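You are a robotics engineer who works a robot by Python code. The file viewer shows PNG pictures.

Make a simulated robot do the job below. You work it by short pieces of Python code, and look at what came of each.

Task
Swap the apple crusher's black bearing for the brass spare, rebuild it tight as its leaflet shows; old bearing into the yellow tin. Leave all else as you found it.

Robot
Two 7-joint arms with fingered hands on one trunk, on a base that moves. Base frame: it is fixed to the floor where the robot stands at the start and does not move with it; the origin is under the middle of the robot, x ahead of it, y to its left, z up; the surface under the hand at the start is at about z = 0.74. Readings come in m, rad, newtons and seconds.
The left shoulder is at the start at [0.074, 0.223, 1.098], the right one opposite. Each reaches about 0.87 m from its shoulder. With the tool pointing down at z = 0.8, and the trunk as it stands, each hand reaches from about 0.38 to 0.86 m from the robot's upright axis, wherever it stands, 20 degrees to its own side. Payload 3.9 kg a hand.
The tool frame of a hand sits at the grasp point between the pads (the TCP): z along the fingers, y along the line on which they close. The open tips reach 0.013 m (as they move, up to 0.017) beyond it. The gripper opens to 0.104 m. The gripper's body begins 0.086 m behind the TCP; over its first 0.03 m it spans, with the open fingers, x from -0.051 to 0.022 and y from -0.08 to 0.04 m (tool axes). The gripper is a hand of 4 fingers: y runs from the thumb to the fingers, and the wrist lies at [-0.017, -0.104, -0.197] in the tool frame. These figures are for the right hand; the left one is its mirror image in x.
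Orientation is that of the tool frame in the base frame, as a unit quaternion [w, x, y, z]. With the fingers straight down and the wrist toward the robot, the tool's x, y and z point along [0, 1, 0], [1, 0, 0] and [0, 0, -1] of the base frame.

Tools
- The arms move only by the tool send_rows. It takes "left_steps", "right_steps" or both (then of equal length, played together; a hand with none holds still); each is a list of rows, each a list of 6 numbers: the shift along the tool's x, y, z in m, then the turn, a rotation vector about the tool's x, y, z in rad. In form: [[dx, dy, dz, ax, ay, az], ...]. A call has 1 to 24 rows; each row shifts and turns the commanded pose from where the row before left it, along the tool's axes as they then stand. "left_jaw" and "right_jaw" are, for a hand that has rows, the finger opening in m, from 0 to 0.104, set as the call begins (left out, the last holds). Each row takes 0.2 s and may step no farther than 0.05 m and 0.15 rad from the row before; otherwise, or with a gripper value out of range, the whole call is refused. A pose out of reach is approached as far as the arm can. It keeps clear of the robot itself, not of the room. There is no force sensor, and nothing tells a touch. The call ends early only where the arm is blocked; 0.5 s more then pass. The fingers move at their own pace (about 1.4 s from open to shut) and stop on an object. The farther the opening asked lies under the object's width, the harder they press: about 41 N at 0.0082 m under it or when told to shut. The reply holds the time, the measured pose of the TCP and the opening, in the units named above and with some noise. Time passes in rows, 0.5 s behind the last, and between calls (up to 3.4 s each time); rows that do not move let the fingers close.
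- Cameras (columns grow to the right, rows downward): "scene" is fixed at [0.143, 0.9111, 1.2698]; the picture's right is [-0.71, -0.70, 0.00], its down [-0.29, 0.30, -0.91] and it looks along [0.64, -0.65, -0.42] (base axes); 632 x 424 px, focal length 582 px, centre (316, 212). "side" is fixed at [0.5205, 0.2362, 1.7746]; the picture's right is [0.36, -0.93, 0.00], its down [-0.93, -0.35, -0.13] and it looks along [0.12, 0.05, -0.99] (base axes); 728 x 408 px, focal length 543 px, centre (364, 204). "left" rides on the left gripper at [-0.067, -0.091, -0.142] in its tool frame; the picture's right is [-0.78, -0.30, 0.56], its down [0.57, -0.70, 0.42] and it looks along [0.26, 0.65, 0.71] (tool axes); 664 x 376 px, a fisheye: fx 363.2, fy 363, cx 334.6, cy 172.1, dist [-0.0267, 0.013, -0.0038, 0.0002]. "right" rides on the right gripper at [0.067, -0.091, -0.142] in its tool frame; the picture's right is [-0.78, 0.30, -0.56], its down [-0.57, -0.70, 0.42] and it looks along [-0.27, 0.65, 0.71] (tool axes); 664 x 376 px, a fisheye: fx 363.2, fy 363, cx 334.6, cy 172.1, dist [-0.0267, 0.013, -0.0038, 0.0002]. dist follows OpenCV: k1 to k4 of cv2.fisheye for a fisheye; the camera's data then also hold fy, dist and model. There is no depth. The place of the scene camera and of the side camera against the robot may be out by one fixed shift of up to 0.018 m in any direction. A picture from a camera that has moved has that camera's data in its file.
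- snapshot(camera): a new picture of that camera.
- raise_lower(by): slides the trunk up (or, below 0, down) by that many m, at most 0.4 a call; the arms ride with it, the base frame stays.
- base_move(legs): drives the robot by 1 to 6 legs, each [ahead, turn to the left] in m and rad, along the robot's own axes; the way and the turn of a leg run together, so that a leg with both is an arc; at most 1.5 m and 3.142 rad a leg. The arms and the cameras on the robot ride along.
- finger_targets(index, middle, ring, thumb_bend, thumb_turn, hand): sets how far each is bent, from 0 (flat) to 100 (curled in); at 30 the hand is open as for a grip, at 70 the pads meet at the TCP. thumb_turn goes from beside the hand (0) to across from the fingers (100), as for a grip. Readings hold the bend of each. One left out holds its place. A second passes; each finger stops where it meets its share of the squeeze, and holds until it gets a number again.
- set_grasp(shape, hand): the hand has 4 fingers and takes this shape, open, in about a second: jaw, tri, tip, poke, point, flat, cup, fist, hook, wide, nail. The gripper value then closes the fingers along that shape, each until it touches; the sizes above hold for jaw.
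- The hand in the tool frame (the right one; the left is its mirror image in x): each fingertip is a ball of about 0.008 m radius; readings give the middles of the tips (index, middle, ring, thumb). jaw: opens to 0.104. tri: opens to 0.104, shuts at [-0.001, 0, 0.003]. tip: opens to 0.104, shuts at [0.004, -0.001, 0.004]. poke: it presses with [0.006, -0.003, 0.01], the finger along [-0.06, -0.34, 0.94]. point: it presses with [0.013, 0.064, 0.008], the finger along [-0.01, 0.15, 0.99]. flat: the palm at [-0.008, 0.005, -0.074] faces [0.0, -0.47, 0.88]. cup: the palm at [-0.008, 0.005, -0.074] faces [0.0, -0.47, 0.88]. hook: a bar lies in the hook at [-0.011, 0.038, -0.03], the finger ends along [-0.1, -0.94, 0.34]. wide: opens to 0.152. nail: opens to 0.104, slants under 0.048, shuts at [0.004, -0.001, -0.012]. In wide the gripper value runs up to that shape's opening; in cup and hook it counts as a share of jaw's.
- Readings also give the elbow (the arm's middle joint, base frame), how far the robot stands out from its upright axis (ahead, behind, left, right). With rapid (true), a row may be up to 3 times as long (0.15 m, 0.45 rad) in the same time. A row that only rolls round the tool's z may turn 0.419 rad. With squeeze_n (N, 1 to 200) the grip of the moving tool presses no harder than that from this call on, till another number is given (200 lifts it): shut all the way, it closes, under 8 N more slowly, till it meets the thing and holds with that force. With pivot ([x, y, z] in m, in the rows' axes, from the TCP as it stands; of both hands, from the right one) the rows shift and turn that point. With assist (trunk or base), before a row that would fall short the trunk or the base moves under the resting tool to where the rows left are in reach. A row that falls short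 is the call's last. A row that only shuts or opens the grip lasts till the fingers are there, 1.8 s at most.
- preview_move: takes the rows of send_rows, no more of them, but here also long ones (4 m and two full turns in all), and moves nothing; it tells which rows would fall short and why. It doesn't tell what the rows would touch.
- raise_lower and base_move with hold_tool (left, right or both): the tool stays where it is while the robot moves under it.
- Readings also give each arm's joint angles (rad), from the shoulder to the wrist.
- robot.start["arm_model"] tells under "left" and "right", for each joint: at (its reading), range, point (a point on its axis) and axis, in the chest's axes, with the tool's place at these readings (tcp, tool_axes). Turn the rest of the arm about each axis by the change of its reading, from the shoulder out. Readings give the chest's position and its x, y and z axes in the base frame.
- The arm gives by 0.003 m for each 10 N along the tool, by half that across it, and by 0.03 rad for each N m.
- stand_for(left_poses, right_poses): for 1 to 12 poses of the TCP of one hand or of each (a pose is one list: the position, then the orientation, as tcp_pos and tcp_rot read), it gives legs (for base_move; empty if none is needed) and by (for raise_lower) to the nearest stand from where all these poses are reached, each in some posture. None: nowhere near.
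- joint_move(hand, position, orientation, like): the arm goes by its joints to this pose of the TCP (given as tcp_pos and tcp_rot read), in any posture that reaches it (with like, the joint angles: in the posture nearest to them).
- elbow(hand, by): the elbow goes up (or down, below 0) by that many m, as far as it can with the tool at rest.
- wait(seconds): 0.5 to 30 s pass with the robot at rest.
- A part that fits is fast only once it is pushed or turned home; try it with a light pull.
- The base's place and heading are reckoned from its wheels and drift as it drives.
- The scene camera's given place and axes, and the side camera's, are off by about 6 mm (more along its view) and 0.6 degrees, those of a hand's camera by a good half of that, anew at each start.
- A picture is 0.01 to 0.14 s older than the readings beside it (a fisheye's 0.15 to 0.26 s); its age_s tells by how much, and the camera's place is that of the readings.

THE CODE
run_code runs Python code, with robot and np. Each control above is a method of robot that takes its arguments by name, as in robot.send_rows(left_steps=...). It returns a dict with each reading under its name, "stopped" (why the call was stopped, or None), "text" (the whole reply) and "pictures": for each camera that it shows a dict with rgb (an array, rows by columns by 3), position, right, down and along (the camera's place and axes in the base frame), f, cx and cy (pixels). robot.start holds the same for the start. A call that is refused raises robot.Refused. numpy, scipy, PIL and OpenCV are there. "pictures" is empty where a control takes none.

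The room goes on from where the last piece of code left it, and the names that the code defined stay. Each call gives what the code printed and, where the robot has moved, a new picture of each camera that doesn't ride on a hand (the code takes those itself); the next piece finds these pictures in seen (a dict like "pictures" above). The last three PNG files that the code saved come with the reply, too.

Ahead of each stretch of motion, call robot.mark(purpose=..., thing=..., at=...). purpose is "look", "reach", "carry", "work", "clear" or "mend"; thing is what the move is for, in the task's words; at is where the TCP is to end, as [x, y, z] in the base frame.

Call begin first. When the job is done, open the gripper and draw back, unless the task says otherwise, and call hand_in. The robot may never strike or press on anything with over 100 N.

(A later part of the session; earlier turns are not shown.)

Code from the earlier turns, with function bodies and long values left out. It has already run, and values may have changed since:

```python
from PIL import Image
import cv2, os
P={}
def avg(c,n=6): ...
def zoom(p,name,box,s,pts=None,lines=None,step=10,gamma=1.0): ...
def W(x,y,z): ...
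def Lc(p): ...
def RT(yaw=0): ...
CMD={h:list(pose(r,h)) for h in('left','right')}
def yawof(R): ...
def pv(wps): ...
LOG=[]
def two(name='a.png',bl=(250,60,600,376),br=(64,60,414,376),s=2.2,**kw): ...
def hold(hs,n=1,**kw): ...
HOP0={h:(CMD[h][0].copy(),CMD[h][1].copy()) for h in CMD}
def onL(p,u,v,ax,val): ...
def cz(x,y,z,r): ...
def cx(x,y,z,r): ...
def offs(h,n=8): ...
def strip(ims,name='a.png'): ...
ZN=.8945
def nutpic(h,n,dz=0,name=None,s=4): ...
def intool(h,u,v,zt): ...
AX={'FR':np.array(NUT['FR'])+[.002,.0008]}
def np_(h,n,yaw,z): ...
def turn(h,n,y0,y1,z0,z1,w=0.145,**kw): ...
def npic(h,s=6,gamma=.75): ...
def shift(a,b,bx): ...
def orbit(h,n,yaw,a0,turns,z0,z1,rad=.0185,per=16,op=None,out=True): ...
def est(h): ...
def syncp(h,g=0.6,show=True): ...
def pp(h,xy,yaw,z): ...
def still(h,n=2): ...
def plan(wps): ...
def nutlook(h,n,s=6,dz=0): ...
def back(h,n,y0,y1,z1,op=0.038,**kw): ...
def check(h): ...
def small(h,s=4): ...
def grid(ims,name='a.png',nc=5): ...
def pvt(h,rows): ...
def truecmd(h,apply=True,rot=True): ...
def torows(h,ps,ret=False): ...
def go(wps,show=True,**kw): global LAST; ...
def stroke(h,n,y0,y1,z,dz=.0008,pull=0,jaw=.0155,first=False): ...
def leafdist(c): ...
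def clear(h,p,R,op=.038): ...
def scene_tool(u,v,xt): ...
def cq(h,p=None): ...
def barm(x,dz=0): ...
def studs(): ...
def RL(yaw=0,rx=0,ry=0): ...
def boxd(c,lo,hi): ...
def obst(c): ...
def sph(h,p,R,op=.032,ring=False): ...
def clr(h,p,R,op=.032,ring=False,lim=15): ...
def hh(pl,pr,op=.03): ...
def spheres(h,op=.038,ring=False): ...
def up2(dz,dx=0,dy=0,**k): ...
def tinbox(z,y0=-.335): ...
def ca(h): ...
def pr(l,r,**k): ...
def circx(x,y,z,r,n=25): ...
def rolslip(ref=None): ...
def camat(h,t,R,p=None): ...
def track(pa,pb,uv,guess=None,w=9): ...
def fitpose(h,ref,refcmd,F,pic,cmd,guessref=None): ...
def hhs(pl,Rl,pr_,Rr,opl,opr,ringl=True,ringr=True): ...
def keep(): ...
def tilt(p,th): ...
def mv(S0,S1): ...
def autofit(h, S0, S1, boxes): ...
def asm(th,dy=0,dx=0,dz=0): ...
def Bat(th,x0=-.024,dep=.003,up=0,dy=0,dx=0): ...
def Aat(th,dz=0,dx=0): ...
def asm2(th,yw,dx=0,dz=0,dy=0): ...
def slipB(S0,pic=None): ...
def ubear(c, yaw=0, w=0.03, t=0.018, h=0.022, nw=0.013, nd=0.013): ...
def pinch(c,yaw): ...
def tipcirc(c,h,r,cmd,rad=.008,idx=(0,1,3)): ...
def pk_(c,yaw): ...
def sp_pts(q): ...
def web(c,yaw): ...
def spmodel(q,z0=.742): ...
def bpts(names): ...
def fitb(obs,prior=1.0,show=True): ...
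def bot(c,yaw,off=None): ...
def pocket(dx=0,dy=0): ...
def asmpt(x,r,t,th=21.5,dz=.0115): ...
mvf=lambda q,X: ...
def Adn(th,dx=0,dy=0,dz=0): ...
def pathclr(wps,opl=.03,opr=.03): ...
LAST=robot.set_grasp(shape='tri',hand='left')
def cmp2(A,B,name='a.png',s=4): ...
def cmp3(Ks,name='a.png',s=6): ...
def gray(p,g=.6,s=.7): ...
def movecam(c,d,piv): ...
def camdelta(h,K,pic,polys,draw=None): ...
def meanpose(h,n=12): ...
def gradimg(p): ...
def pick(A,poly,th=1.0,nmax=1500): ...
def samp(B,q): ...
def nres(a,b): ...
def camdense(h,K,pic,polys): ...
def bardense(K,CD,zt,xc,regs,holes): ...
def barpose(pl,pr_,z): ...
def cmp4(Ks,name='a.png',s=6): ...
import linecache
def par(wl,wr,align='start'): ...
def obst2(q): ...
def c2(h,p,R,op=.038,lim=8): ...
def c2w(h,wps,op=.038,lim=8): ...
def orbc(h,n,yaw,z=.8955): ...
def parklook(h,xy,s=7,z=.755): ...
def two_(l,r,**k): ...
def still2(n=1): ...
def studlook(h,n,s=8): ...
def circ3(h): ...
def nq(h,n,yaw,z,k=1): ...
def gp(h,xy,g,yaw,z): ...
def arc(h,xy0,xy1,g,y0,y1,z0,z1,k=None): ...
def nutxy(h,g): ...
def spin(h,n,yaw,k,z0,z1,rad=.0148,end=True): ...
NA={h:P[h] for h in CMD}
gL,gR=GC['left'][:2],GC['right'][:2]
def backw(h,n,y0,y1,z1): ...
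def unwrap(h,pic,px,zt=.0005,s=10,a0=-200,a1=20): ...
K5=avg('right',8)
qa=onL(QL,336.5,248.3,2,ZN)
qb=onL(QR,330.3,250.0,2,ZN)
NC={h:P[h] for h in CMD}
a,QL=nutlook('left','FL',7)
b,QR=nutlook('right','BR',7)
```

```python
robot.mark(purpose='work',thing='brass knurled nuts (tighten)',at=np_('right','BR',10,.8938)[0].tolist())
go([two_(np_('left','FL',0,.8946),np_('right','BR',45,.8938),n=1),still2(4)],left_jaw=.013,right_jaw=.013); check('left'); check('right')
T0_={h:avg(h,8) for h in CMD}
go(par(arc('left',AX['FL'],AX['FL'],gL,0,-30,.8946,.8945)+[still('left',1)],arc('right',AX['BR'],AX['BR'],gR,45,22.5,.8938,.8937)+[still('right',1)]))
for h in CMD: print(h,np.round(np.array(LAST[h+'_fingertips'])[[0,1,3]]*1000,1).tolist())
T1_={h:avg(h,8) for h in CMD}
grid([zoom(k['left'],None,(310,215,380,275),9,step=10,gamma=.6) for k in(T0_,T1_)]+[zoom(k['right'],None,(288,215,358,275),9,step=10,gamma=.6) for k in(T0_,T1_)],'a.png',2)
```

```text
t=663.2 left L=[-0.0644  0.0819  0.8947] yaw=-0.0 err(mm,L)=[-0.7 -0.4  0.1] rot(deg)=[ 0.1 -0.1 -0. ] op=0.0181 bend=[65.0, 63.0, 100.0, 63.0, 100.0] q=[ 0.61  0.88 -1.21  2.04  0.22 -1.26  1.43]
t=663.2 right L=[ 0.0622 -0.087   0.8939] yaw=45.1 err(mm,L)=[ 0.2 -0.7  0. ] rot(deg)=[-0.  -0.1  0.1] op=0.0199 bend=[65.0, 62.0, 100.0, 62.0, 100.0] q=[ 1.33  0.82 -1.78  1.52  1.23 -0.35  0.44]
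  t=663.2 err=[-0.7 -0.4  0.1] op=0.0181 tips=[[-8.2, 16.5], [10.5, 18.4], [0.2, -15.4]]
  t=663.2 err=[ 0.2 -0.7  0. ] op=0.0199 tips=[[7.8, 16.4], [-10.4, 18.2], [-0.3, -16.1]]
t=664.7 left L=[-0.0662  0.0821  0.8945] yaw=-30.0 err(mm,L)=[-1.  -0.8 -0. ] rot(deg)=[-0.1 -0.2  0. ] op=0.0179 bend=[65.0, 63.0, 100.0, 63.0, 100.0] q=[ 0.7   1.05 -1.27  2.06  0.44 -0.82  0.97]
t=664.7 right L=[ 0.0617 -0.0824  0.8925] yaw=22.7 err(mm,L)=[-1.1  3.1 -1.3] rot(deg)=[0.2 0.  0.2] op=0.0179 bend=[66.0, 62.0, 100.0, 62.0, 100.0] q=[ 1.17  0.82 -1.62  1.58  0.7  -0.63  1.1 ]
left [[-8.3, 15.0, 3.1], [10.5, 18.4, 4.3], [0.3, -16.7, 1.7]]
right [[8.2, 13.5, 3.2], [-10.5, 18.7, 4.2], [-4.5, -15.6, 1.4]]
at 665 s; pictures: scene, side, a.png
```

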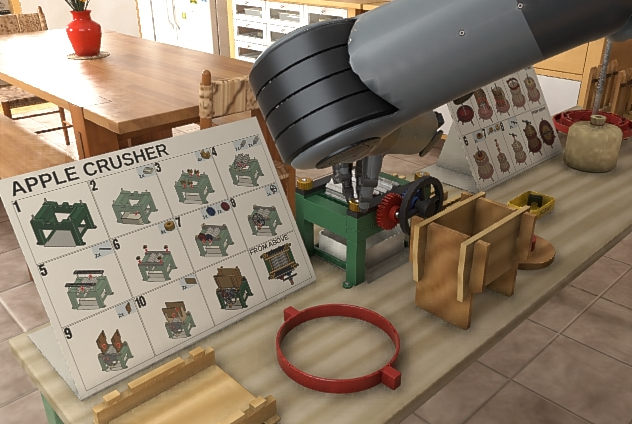

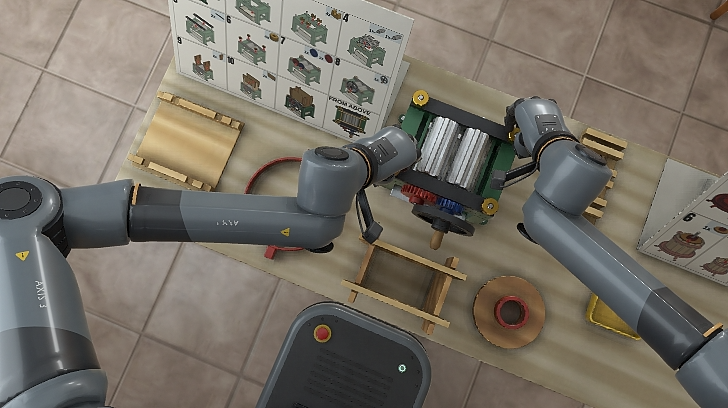

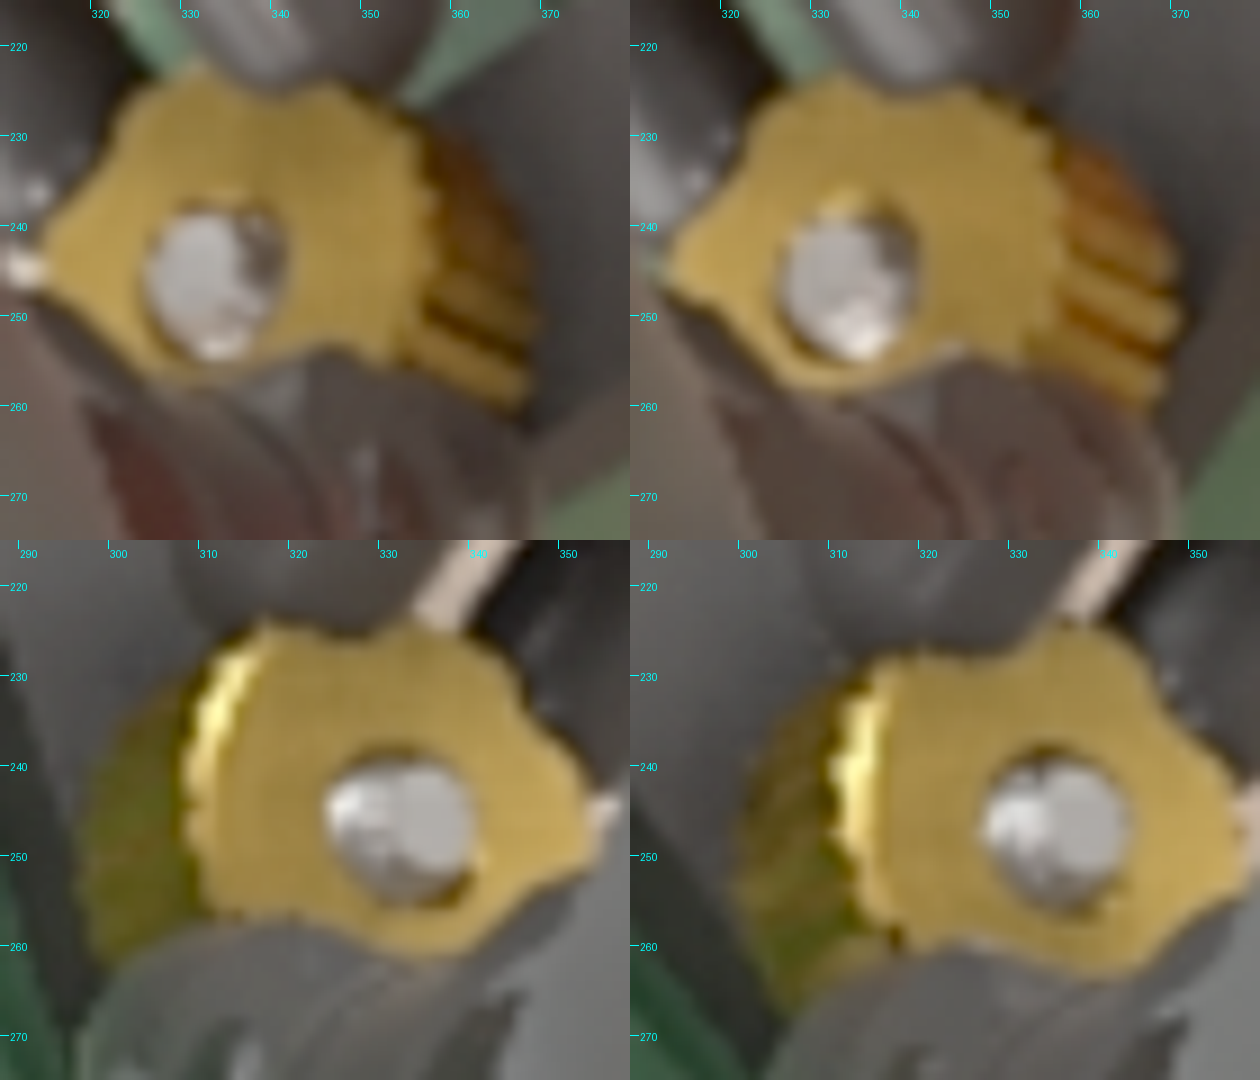

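```python
wl=arc('left',AX['FL'],(-.0635,.0848),gL,-30,-95,.8945,.8943)+[still('left',1)]
wr=arc('right',AX['BR'],AX['BR'],gR,22.5,7.5,.8937,.8937)+[still('right',1)]
wp=par(wl,wr); print(c2w('left',wl,.019),min(pathclr(wp,.02,.02)))
go(wp)
for h in CMD: print(h,np.round(np.array(LAST[h+'_fingertips'])[[0,1,3]]*1000,1).tolist())
T2_={h:avg(h,8) for h in CMD}
grid([zoom(k['left'],None,(310,215,380,275),9,step=10,gamma=.6) for k in(T1_,T2_)]+[zoom(k['right'],None,(288,215,358,275),9,step=10,gamma=.6) for k in(T1_,T2_)],'a.png',2)
```

```text
{'barF': 0.0, 'leaflet': 94, 'frame': 8.0, 'gearL': 2.9} 61
t=667.0 left L=[-0.066   0.086   0.8942] yaw=-94.7 err(mm,L)=[ 0.4  0.4 -0.1] rot(deg)=[-0.  -0.1  0.3] op=0.017 bend=[66.0, 63.0, 100.0, 63.0, 100.0] q=[ 1.09  1.02 -1.4   1.76  1.91 -0.78 -0.97]
t=667.0 right L=[ 0.0626 -0.0837  0.8929] yaw=8.2 err(mm,L)=[-0.9  1.5 -0.9] rot(deg)=[ 0.3 -0.1  0.7] op=0.0179 bend=[66.0, 62.0, 100.0, 62.0, 100.0] q=[ 1.12  0.77 -1.56  1.58  0.58 -0.84  1.36]
left [[-8.3, 15.0, 3.1], [11.5, 18.2, 4.3], [0.1, -15.4, 1.7]]
right [[8.2, 14.6, 3.0], [-11.1, 18.9, 4.2], [-1.7, -16.3, 2.2]]
at 671 s; pictures: scene, side, a.png
```

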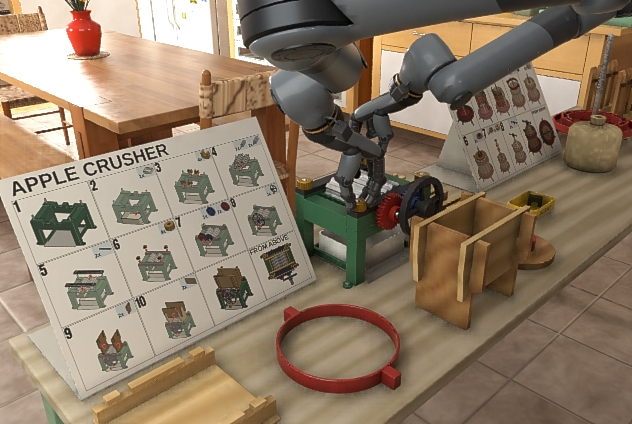

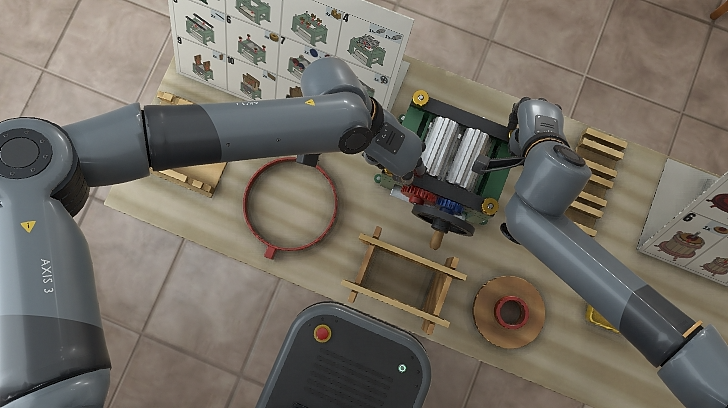

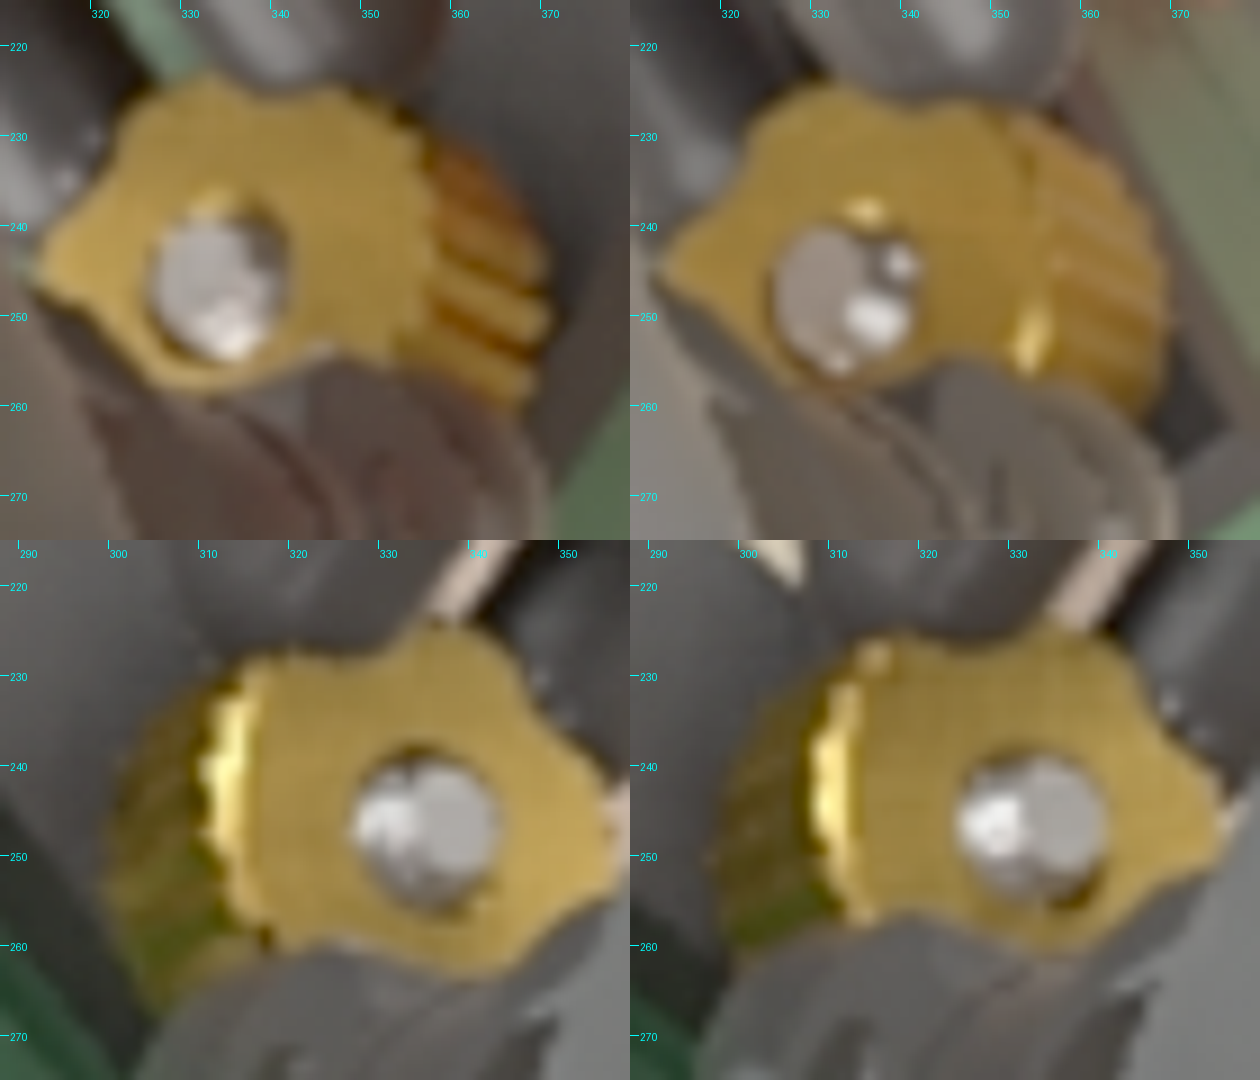

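```python
T2_={h:avg(h,10) for h in CMD}
wl=arc('left',(-.0635,.0848),(-.0632,.0850),gL,-95,-125,.8943,.8942)+[still('left',1)]
wr=arc('right',AX['BR'],AX['BR'],gR,7.5,0,.8937,.8937)+[still('right',1)]
go(par(wl,wr,'end'))
for h in CMD: print(h,np.round(np.array(LAST[h+'_fingertips'])[[0,1,3]]*1000,1).tolist())
T3_={h:avg(h,10) for h in CMD}
def enh(k,b,s=9):
    a=k['rgb'][b[1]:b[3],b[0]:b[2]].astype(np.float32); g=a[...,0]*.6+a[...,1]*.4; g=np.log(g+8); g=cv2.resize(g,None,fx=s,fy=s,interpolation=cv2.INTER_CUBIC)
    d=g-cv2.GaussianBlur(g,(0,0),s*2.5); return Image.fromarray(np.clip(128+d*700,0,255).astype(np.uint8)).convert('RGB')
grid([zoom(k['left'],None,(310,215,380,275),7,step=10,gamma=.6) for k in(T2_,T3_)]+[enh(k['left'],(310,215,380,275),7) for k in(T2_,T3_)]+[zoom(k['right'],None,(288,215,358,275),7,step=10,gamma=.6) for k in(T2_,T3_)]+[enh(k['right'],(288,215,358,275),7) for k in(T2_,T3_)],'a.png',4)
```

```text
t=672.6 left L=[-0.0659  0.0875  0.8944] yaw=-124.9 err(mm,L)=[-0.5  0.4  0.2] rot(deg)=[-0.6  0.1  0.1] op=0.0176 bend=[67.0, 63.0, 100.0, 63.0, 100.0] q=[ 1.1   0.84 -1.32  1.5   2.04 -1.18 -1.52]
t=672.6 right L=[ 0.0631 -0.0833  0.8928] yaw=0.5 err(mm,L)=[-0.8  1.7 -1. ] rot(deg)=[ 0.3 -0.2  0.5] op=0.0188 bend=[66.0, 62.0, 100.0, 62.0, 100.0] q=[ 1.1   0.74 -1.53  1.57  0.55 -0.94  1.48]
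left [[-8.0, 14.0, 2.7], [11.5, 18.2, 4.3], [-2.2, -17.0, 2.1]]
right [[7.8, 14.1, 2.3], [-11.1, 18.0, 3.0], [-1.7, -16.3, 2.2]]
at 673 s; pictures: scene, side, a.png
```

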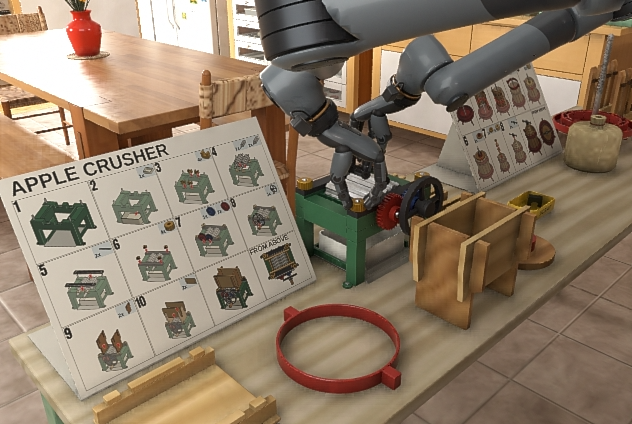

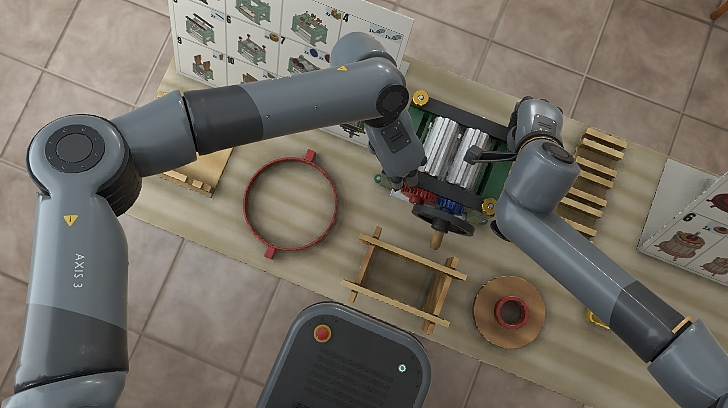

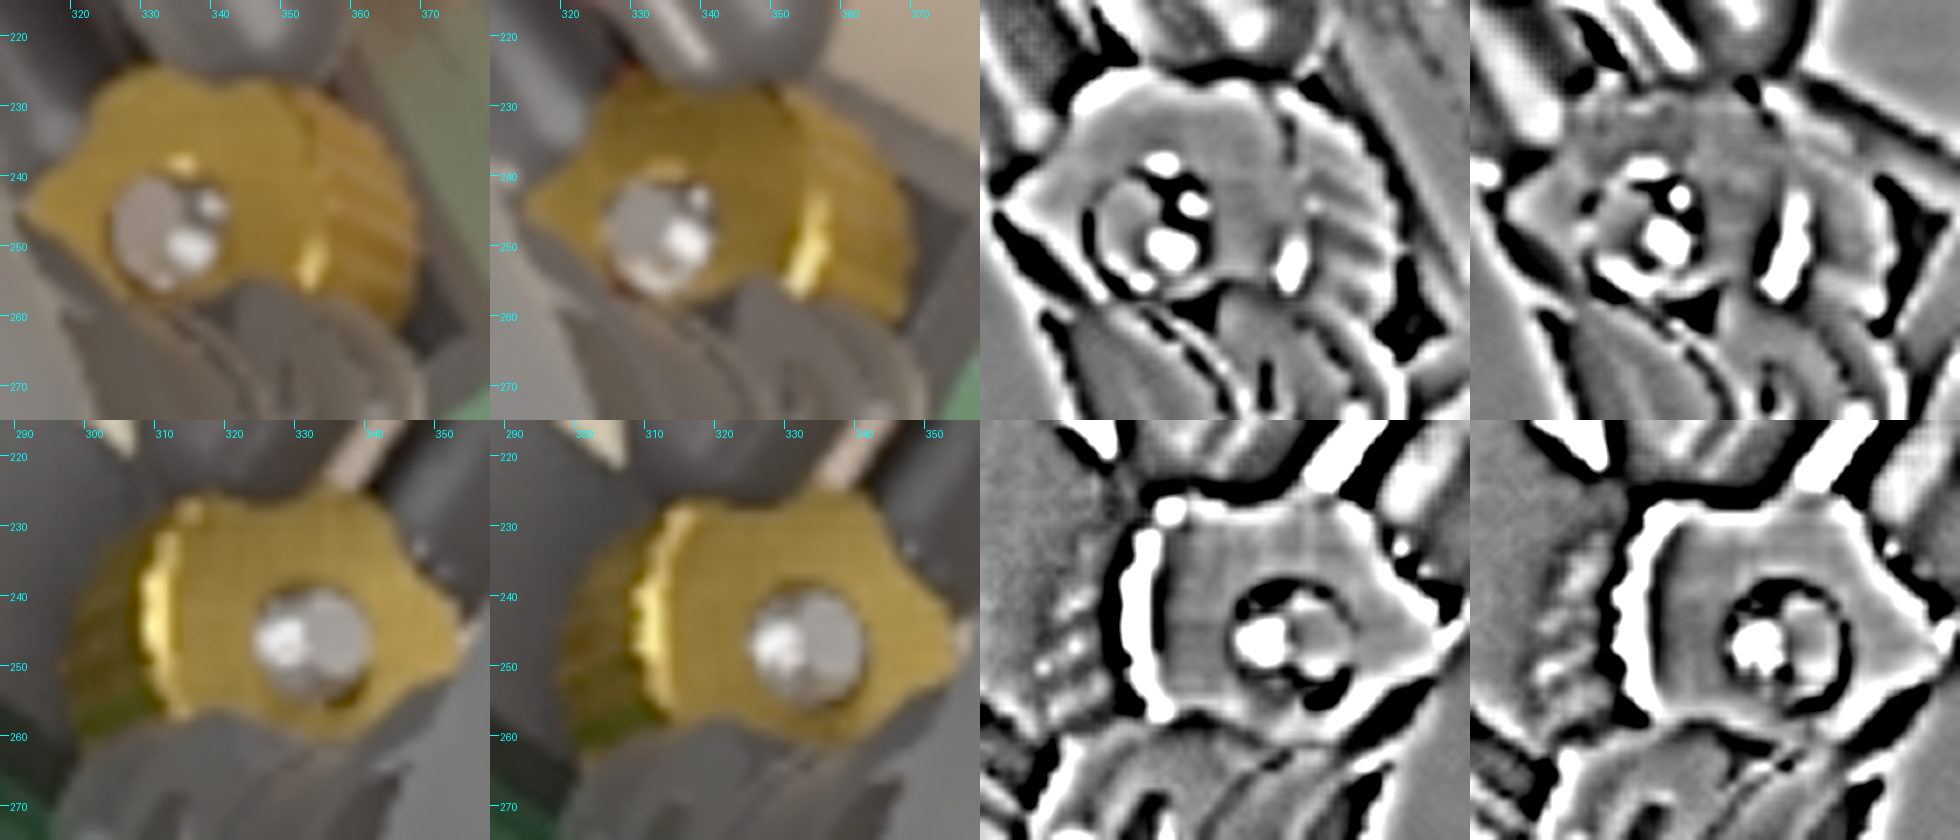

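```python
wl=arc('left',(-.0632,.0850),(-.0632,.0852),gL,-125,-149,.8942,.8942)+[still('left',2)]
wr=[still('right',2),dict(right=np_('right','BR',2,.93),v=.018),dict(right=(W(.02,-.13,.96),RT(30)),v=.04)]
wp=par(wl,wr); print(c2w('left',wl,.019),min(pathclr(wp,.02,.038))); pv(wp)
go(wp,right_jaw=.038)
for h in CMD: print(h,np.round(np.array(LAST[h+'_fingertips'])[[0,1,3]]*1000,1).tolist())
T4_={h:avg(h,10) for h in CMD}
grid([zoom(k['left'],None,(310,215,380,275),7,step=10,gamma=.6) for k in(T3_,T4_)]+[enh(k['left'],(310,215,380,275),7) for k in(T3_,T4_)],'a.png',4)
zoom(T4_['right'],'b.png',(0,0,464,376),3,step=20,gamma=.8)
```

```text
{'barF': -0.3, 'frame': 7.7, 'gearL': 4.0, 'leaflet': 73} 39
9 every row is in reach
left fingertips at the last pose, as now bent (base frame): [[0.682, 0.278, 0.891], [0.689, 0.26, 0.89], [0.717, 0.255, 0.958], [0.712, 0.288, 0.892]]
right fingertips at the last pose, as now bent (base frame): [[0.787, 0.072, 0.957], [0.799, 0.058, 0.957], [0.789, 0.03, 1.025], [0.765, 0.049, 0.958]]
t=675.5 left L=[-0.0647  0.0877  0.8945] yaw=-148.7 err(mm,L)=[-0.4 -0.4  0.3] rot(deg)=[-0.  -0.3  0.3] op=0.018 bend=[66.0, 64.0, 100.0, 63.0, 100.0] q=[ 1.16  0.7  -1.34  1.34  2.02 -1.45 -1.84]
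t=675.5 right L=[ 0.0204 -0.1277  0.96  ] yaw=29.9 err(mm,L)=[0.4 2.2 0. ] rot(deg)=[ 0.   0.  -0.1] op=0.0373 bend=[55.0, 55.0, 95.0, 56.0, 100.0] q=[ 1.22  1.12 -1.59  1.9   0.85 -0.62  0.9 ]
left [[-7.3, 15.4, 1.6], [11.3, 15.6, 3.6], [-0.6, -15.9, 3.2]]
right [[8.3, 27.6, 4.2], [-11.3, 27.0, 3.1], [-0.1, -27.0, 3.5]]
at 675 s; pictures: scene, side, a.png, b.png
```

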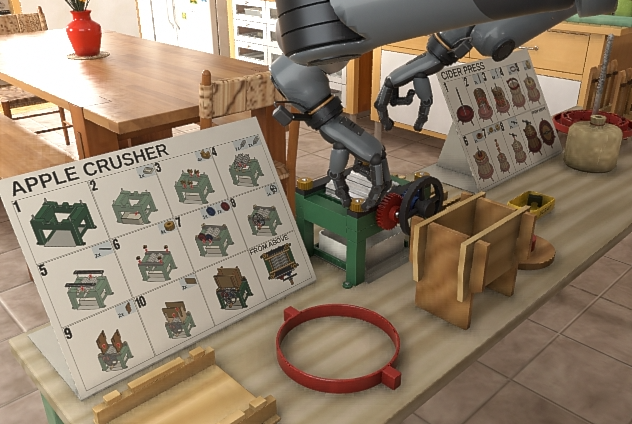

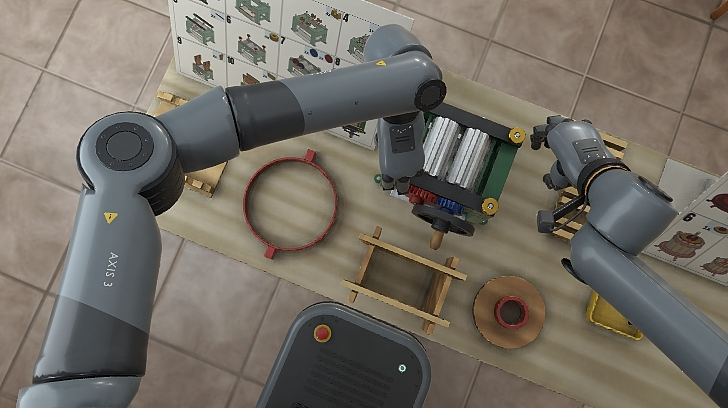

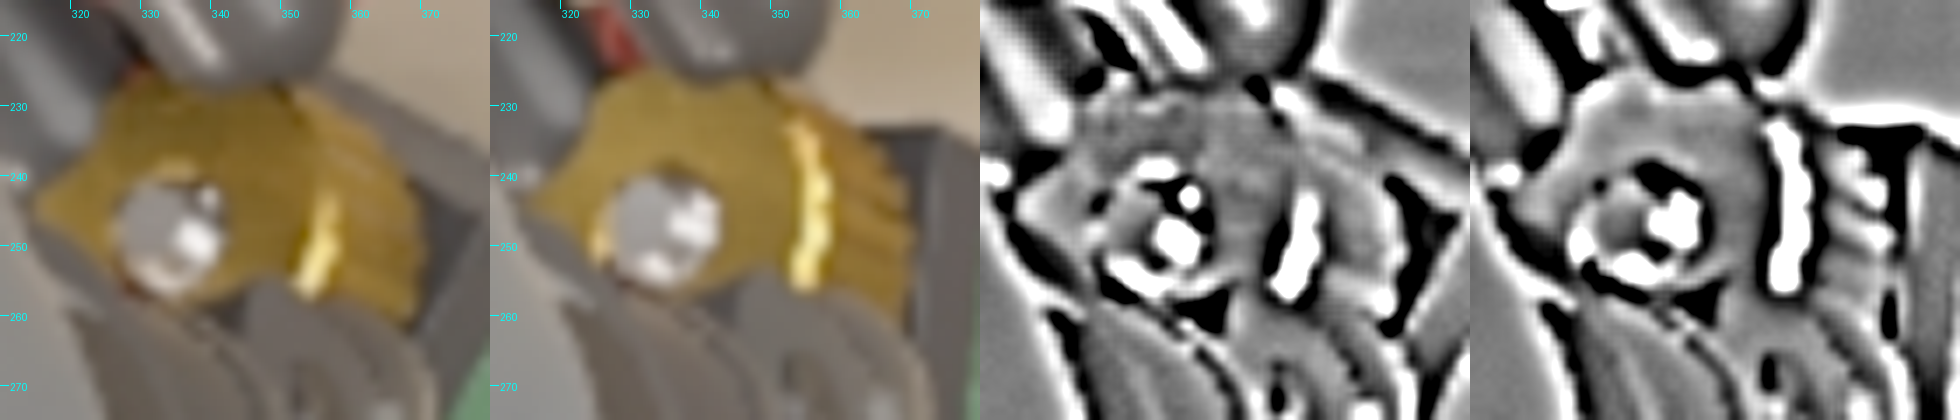

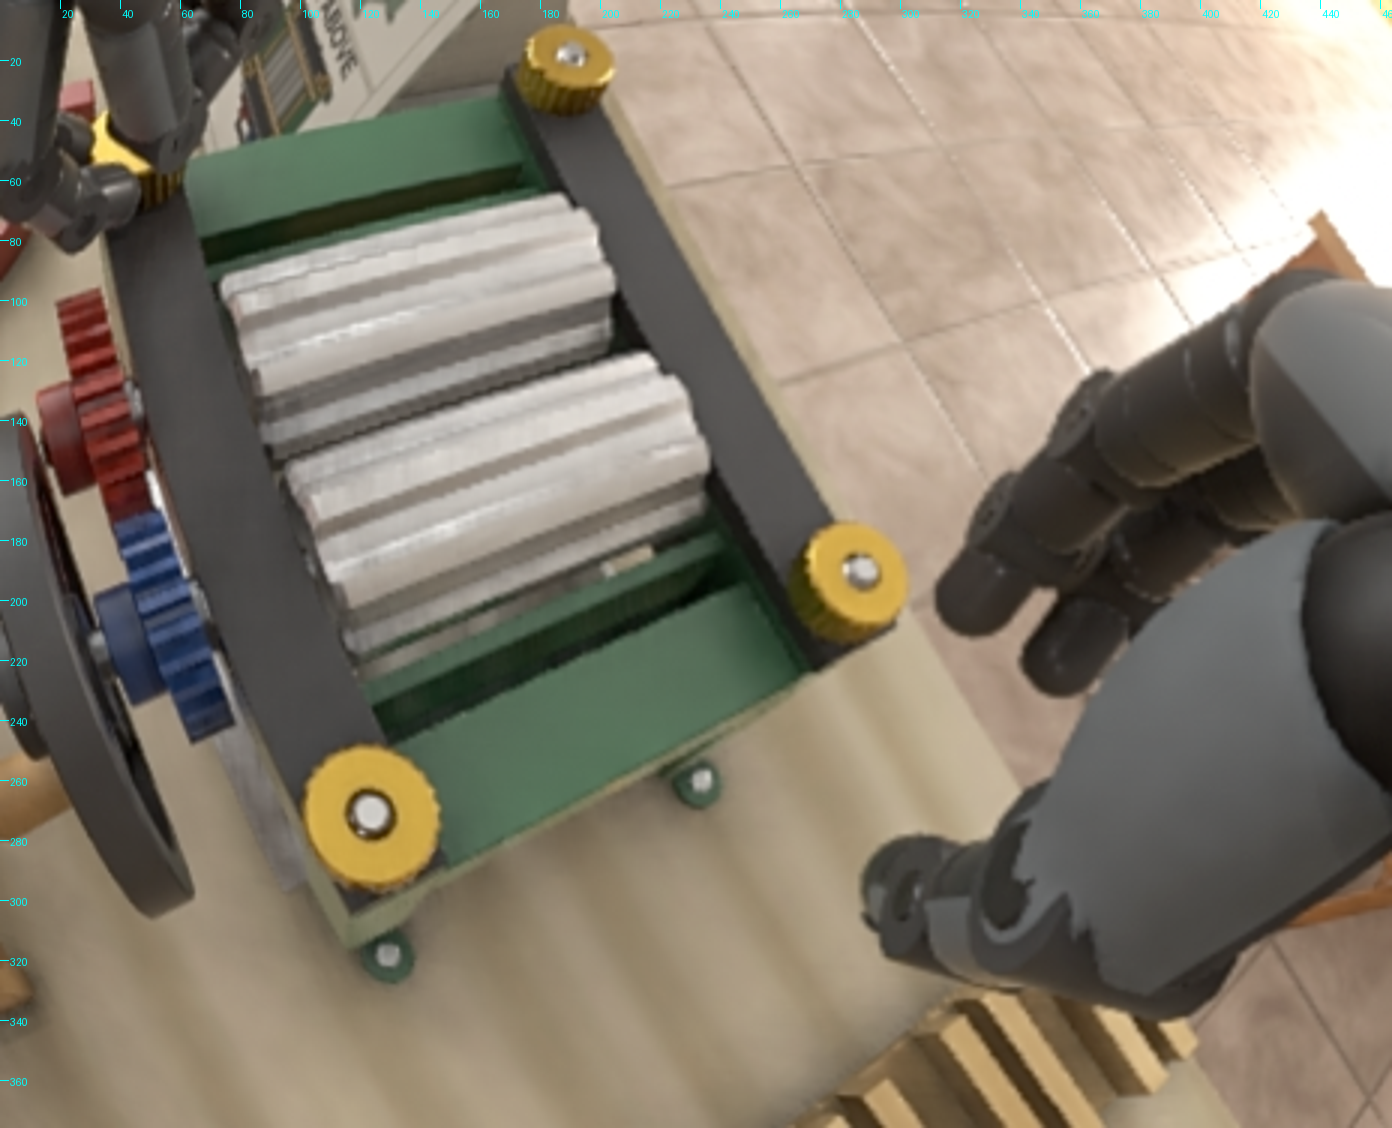

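```python
AX['FL']=np.array([-.0632,.0852])
wl=backw('left','FL',-149,-15,.8943)+[still('left',1)]
print(min(pathclr(wl,.038,.038)))
go(wl,left_jaw=.038,show=False); U0={h:avg(h,10) for h in CMD}
hold(['left'],left_jaw=.013); U1={h:avg(h,10) for h in CMD}
go(arc('left',AX['FL'],AX['FL'],gL,-15,-67.5,.8943,.8942)+[still('left',1)]); U2={h:avg(h,10) for h in CMD}
print(np.round(np.array(LAST['left_fingertips'])[[0,1,3]]*1000,1).tolist())
grid([zoom(k['right'],None,(15,25,75,85),8,step=10,gamma=.6) for k in(T4_,U0,U1,U2)],'a.png',4)
grid([zoom(k['left'],None,(310,215,380,275),7,step=10,gamma=.6) for k in(U0,U1,U2)],'b.png',4)
```

```text
135
t=680.5 left L=[-0.066   0.0825  0.8939] yaw=-14.9 err(mm,L)=[-1.5  0.1 -0.4] rot(deg)=[0.1 0.1 0.1] op=0.0148 bend=[65.0, 64.0, 99.0, 63.0, 100.0] q=[ 0.62  0.96 -1.22  2.05  0.29 -1.04  1.21]
t=682.6 left L=[-0.0662  0.0855  0.8947] yaw=-66.7 err(mm,L)=[-0.   1.   0.5] rot(deg)=[ 0.2 -0.1  0.8] op=0.017 bend=[65.0, 63.0, 100.0, 63.0, 99.0] q=[ 1.04  1.13 -1.52  1.97  1.26 -0.49 -0.04]
[[-7.6, 13.7, 4.1], [10.7, 16.2, 4.3], [-4.0, -16.0, 1.9]]
at 683 s; pictures: scene, side, a.png, b.png
```

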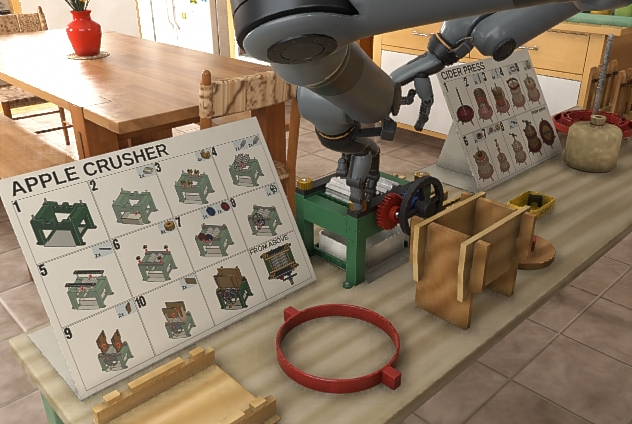

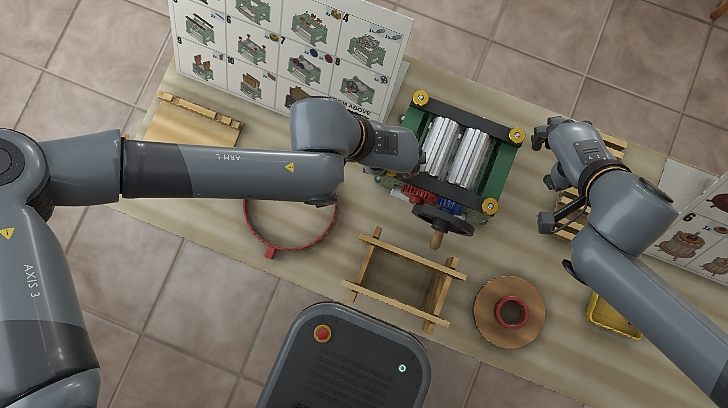

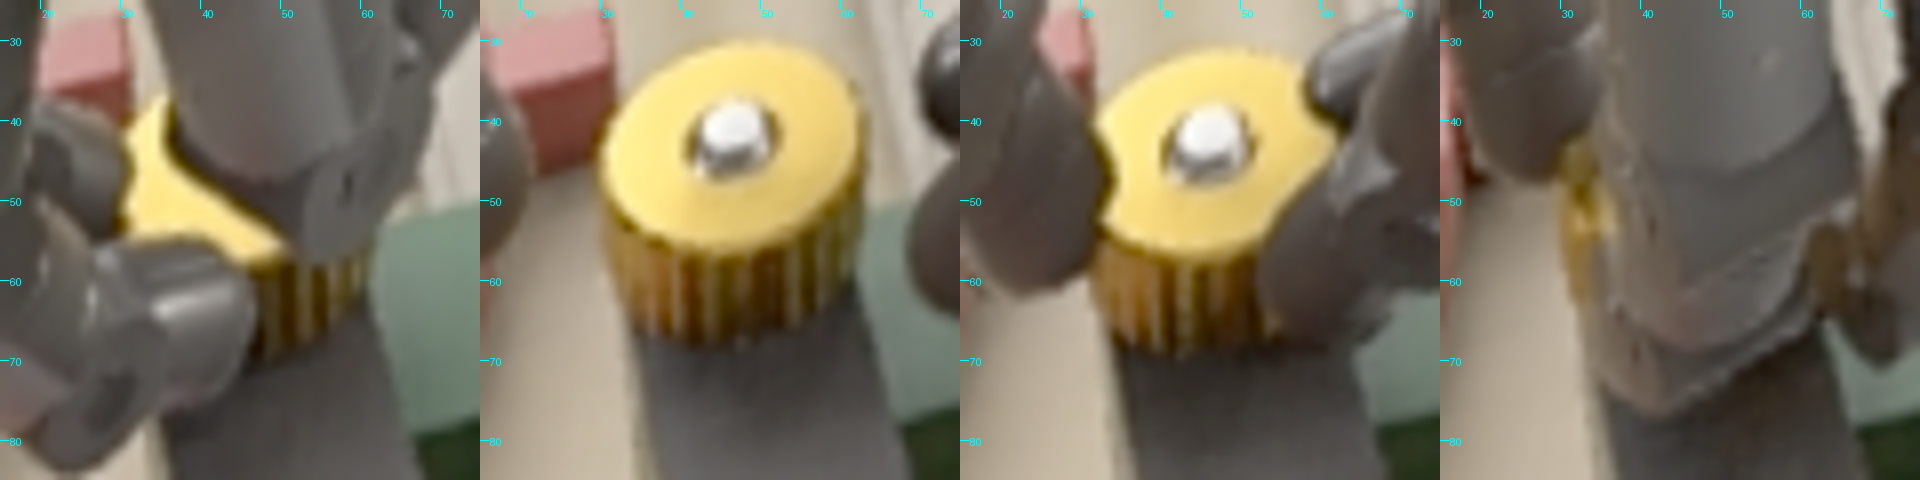

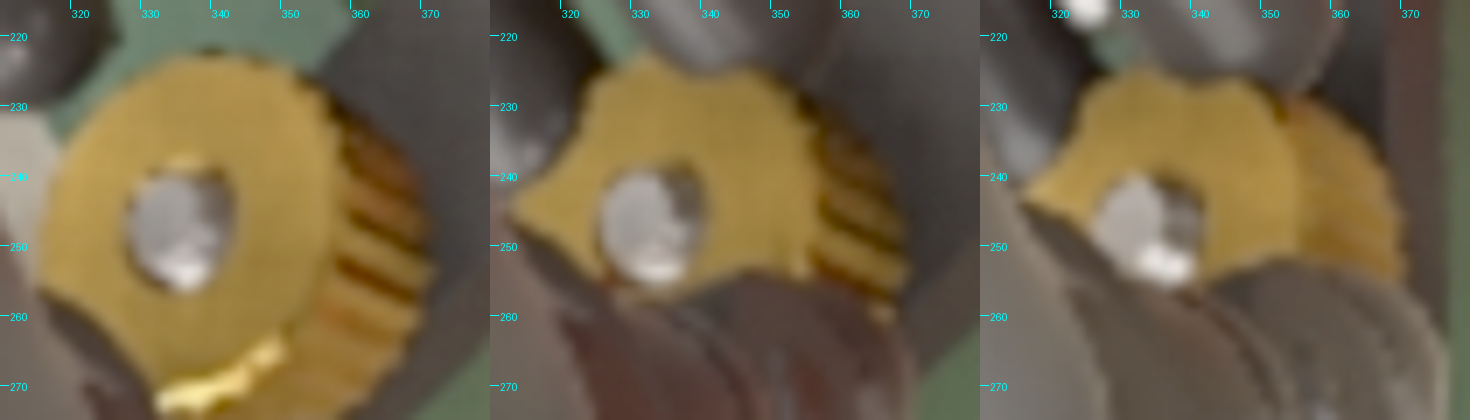

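```python
go(arc('left',AX['FL'],AX['FL'],gL,-67.5,-90,.8942,.8942)+[still('left',1)]); U3={h:avg(h,10) for h in CMD}
print(np.round(np.array(LAST['left_fingertips'])[[0,1,3]]*1000,1).tolist())
grid([zoom(k['left'],None,(310,215,380,275),7,step=10,gamma=.6) for k in(U2,U3)]+[enh(k['left'],(310,215,380,275),7) for k in(U2,U3)],'a.png',4)
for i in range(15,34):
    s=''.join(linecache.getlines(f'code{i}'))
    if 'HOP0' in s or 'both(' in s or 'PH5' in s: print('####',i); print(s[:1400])
print({h:(Lc(HOP0[h][0]),yawof(HOP0[h][1])) for h in HOP0})
for t,d in LOG:
    if t<42: print(t,{h:(Lc(d[h][0]).round(4).tolist(),Lc(d[h][2]).round(4).tolist(),round(yawof(d[h][1]))) for h in d})
```

```text
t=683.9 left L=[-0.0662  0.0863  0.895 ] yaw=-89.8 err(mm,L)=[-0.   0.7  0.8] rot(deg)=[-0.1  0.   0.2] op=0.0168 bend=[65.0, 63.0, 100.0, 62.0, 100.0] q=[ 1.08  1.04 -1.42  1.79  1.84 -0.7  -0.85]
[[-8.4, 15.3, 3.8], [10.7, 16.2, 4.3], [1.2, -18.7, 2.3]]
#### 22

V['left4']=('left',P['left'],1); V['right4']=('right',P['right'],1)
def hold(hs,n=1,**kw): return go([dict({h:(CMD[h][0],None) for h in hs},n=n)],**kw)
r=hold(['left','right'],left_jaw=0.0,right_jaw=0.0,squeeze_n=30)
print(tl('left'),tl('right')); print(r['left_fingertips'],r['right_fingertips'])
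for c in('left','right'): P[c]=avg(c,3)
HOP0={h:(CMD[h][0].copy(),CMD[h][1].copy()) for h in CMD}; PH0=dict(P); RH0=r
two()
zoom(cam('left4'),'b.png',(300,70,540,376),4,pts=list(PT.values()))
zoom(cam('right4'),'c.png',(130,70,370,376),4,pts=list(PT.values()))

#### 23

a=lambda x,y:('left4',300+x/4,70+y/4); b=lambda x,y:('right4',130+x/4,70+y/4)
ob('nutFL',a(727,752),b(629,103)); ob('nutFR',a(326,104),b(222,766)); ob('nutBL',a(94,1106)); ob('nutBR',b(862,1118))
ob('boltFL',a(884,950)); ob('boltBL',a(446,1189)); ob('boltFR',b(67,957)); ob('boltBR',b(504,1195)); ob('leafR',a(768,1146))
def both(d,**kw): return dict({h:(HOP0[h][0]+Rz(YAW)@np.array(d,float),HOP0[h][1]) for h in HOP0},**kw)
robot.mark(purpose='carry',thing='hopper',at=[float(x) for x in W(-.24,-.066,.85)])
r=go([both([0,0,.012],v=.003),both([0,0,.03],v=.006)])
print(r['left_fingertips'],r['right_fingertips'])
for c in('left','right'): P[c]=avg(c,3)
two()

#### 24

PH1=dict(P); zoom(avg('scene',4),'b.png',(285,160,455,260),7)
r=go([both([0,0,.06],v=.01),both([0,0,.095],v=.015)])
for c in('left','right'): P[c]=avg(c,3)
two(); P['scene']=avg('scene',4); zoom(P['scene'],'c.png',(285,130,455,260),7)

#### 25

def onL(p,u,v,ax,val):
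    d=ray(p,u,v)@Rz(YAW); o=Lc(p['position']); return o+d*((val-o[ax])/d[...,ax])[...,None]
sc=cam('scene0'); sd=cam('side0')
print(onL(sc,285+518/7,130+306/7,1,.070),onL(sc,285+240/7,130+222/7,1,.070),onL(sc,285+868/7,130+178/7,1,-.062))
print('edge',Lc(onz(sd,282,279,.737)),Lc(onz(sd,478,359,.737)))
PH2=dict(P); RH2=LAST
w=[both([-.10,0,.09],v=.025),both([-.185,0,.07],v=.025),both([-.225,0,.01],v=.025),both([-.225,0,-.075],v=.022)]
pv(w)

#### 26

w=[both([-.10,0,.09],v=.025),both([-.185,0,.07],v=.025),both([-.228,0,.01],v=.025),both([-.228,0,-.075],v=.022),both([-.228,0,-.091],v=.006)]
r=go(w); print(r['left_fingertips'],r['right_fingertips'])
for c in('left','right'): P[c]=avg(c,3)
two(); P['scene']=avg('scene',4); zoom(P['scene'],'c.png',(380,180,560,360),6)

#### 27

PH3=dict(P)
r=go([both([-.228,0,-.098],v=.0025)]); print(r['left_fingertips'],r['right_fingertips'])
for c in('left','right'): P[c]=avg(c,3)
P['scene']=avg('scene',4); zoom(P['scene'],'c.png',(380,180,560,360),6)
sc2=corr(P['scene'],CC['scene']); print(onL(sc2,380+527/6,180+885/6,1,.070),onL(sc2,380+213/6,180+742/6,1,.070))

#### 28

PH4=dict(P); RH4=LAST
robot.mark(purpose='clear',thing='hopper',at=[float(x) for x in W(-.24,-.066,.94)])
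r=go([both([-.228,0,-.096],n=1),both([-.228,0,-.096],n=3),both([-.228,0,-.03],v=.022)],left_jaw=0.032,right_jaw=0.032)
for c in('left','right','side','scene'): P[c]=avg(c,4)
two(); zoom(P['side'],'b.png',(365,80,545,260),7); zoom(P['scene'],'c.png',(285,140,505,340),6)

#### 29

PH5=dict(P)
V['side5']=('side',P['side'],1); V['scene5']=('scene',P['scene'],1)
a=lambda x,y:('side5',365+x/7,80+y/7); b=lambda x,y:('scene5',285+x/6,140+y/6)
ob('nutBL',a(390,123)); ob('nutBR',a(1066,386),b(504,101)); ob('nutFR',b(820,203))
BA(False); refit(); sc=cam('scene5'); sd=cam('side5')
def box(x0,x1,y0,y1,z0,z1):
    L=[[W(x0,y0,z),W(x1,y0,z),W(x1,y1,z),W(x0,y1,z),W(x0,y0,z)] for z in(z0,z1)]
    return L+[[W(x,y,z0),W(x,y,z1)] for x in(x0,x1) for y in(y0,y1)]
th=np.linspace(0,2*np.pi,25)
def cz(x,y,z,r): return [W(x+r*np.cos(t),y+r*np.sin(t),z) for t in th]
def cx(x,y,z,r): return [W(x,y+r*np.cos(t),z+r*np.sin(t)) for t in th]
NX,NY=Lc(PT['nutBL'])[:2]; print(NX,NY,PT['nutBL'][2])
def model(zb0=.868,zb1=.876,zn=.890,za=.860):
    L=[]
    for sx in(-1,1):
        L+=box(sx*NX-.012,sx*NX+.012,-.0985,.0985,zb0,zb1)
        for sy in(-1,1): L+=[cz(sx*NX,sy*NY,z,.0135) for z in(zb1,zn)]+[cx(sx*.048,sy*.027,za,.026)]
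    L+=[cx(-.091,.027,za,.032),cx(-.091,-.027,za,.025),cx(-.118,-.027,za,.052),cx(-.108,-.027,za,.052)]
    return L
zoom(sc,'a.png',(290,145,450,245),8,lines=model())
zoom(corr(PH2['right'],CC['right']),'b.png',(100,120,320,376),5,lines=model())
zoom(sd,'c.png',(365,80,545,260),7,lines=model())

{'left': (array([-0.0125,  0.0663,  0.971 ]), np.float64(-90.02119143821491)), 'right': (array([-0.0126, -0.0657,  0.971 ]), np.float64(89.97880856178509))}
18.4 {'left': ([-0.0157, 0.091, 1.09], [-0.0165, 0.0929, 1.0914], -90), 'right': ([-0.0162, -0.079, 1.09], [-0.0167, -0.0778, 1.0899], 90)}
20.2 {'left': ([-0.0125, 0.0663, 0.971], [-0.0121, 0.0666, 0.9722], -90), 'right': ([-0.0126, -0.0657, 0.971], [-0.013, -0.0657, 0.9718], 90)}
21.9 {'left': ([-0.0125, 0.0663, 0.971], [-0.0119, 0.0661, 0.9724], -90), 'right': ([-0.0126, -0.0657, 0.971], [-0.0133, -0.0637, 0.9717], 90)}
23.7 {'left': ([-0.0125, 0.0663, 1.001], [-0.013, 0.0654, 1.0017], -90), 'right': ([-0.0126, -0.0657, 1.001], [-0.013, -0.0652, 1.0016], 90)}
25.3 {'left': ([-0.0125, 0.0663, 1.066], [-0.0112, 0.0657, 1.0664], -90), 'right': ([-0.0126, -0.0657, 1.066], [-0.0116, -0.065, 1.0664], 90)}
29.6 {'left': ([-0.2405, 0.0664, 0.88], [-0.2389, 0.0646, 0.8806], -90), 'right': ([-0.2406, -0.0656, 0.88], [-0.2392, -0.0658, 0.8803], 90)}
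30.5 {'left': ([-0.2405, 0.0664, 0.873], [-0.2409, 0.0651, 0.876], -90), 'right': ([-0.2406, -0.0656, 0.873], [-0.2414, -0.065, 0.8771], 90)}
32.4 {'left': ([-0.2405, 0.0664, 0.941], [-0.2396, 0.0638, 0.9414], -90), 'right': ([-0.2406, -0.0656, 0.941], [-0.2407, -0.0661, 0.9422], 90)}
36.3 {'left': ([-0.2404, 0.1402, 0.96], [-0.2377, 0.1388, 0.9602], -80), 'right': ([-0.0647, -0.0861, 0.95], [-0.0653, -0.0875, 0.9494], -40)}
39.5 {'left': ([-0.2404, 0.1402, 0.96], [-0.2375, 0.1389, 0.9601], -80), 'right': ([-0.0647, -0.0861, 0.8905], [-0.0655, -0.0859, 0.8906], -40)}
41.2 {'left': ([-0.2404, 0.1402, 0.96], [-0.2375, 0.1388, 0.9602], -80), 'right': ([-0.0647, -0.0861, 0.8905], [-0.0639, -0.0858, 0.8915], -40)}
at 684 s; pictures: scene, side, a.png
```

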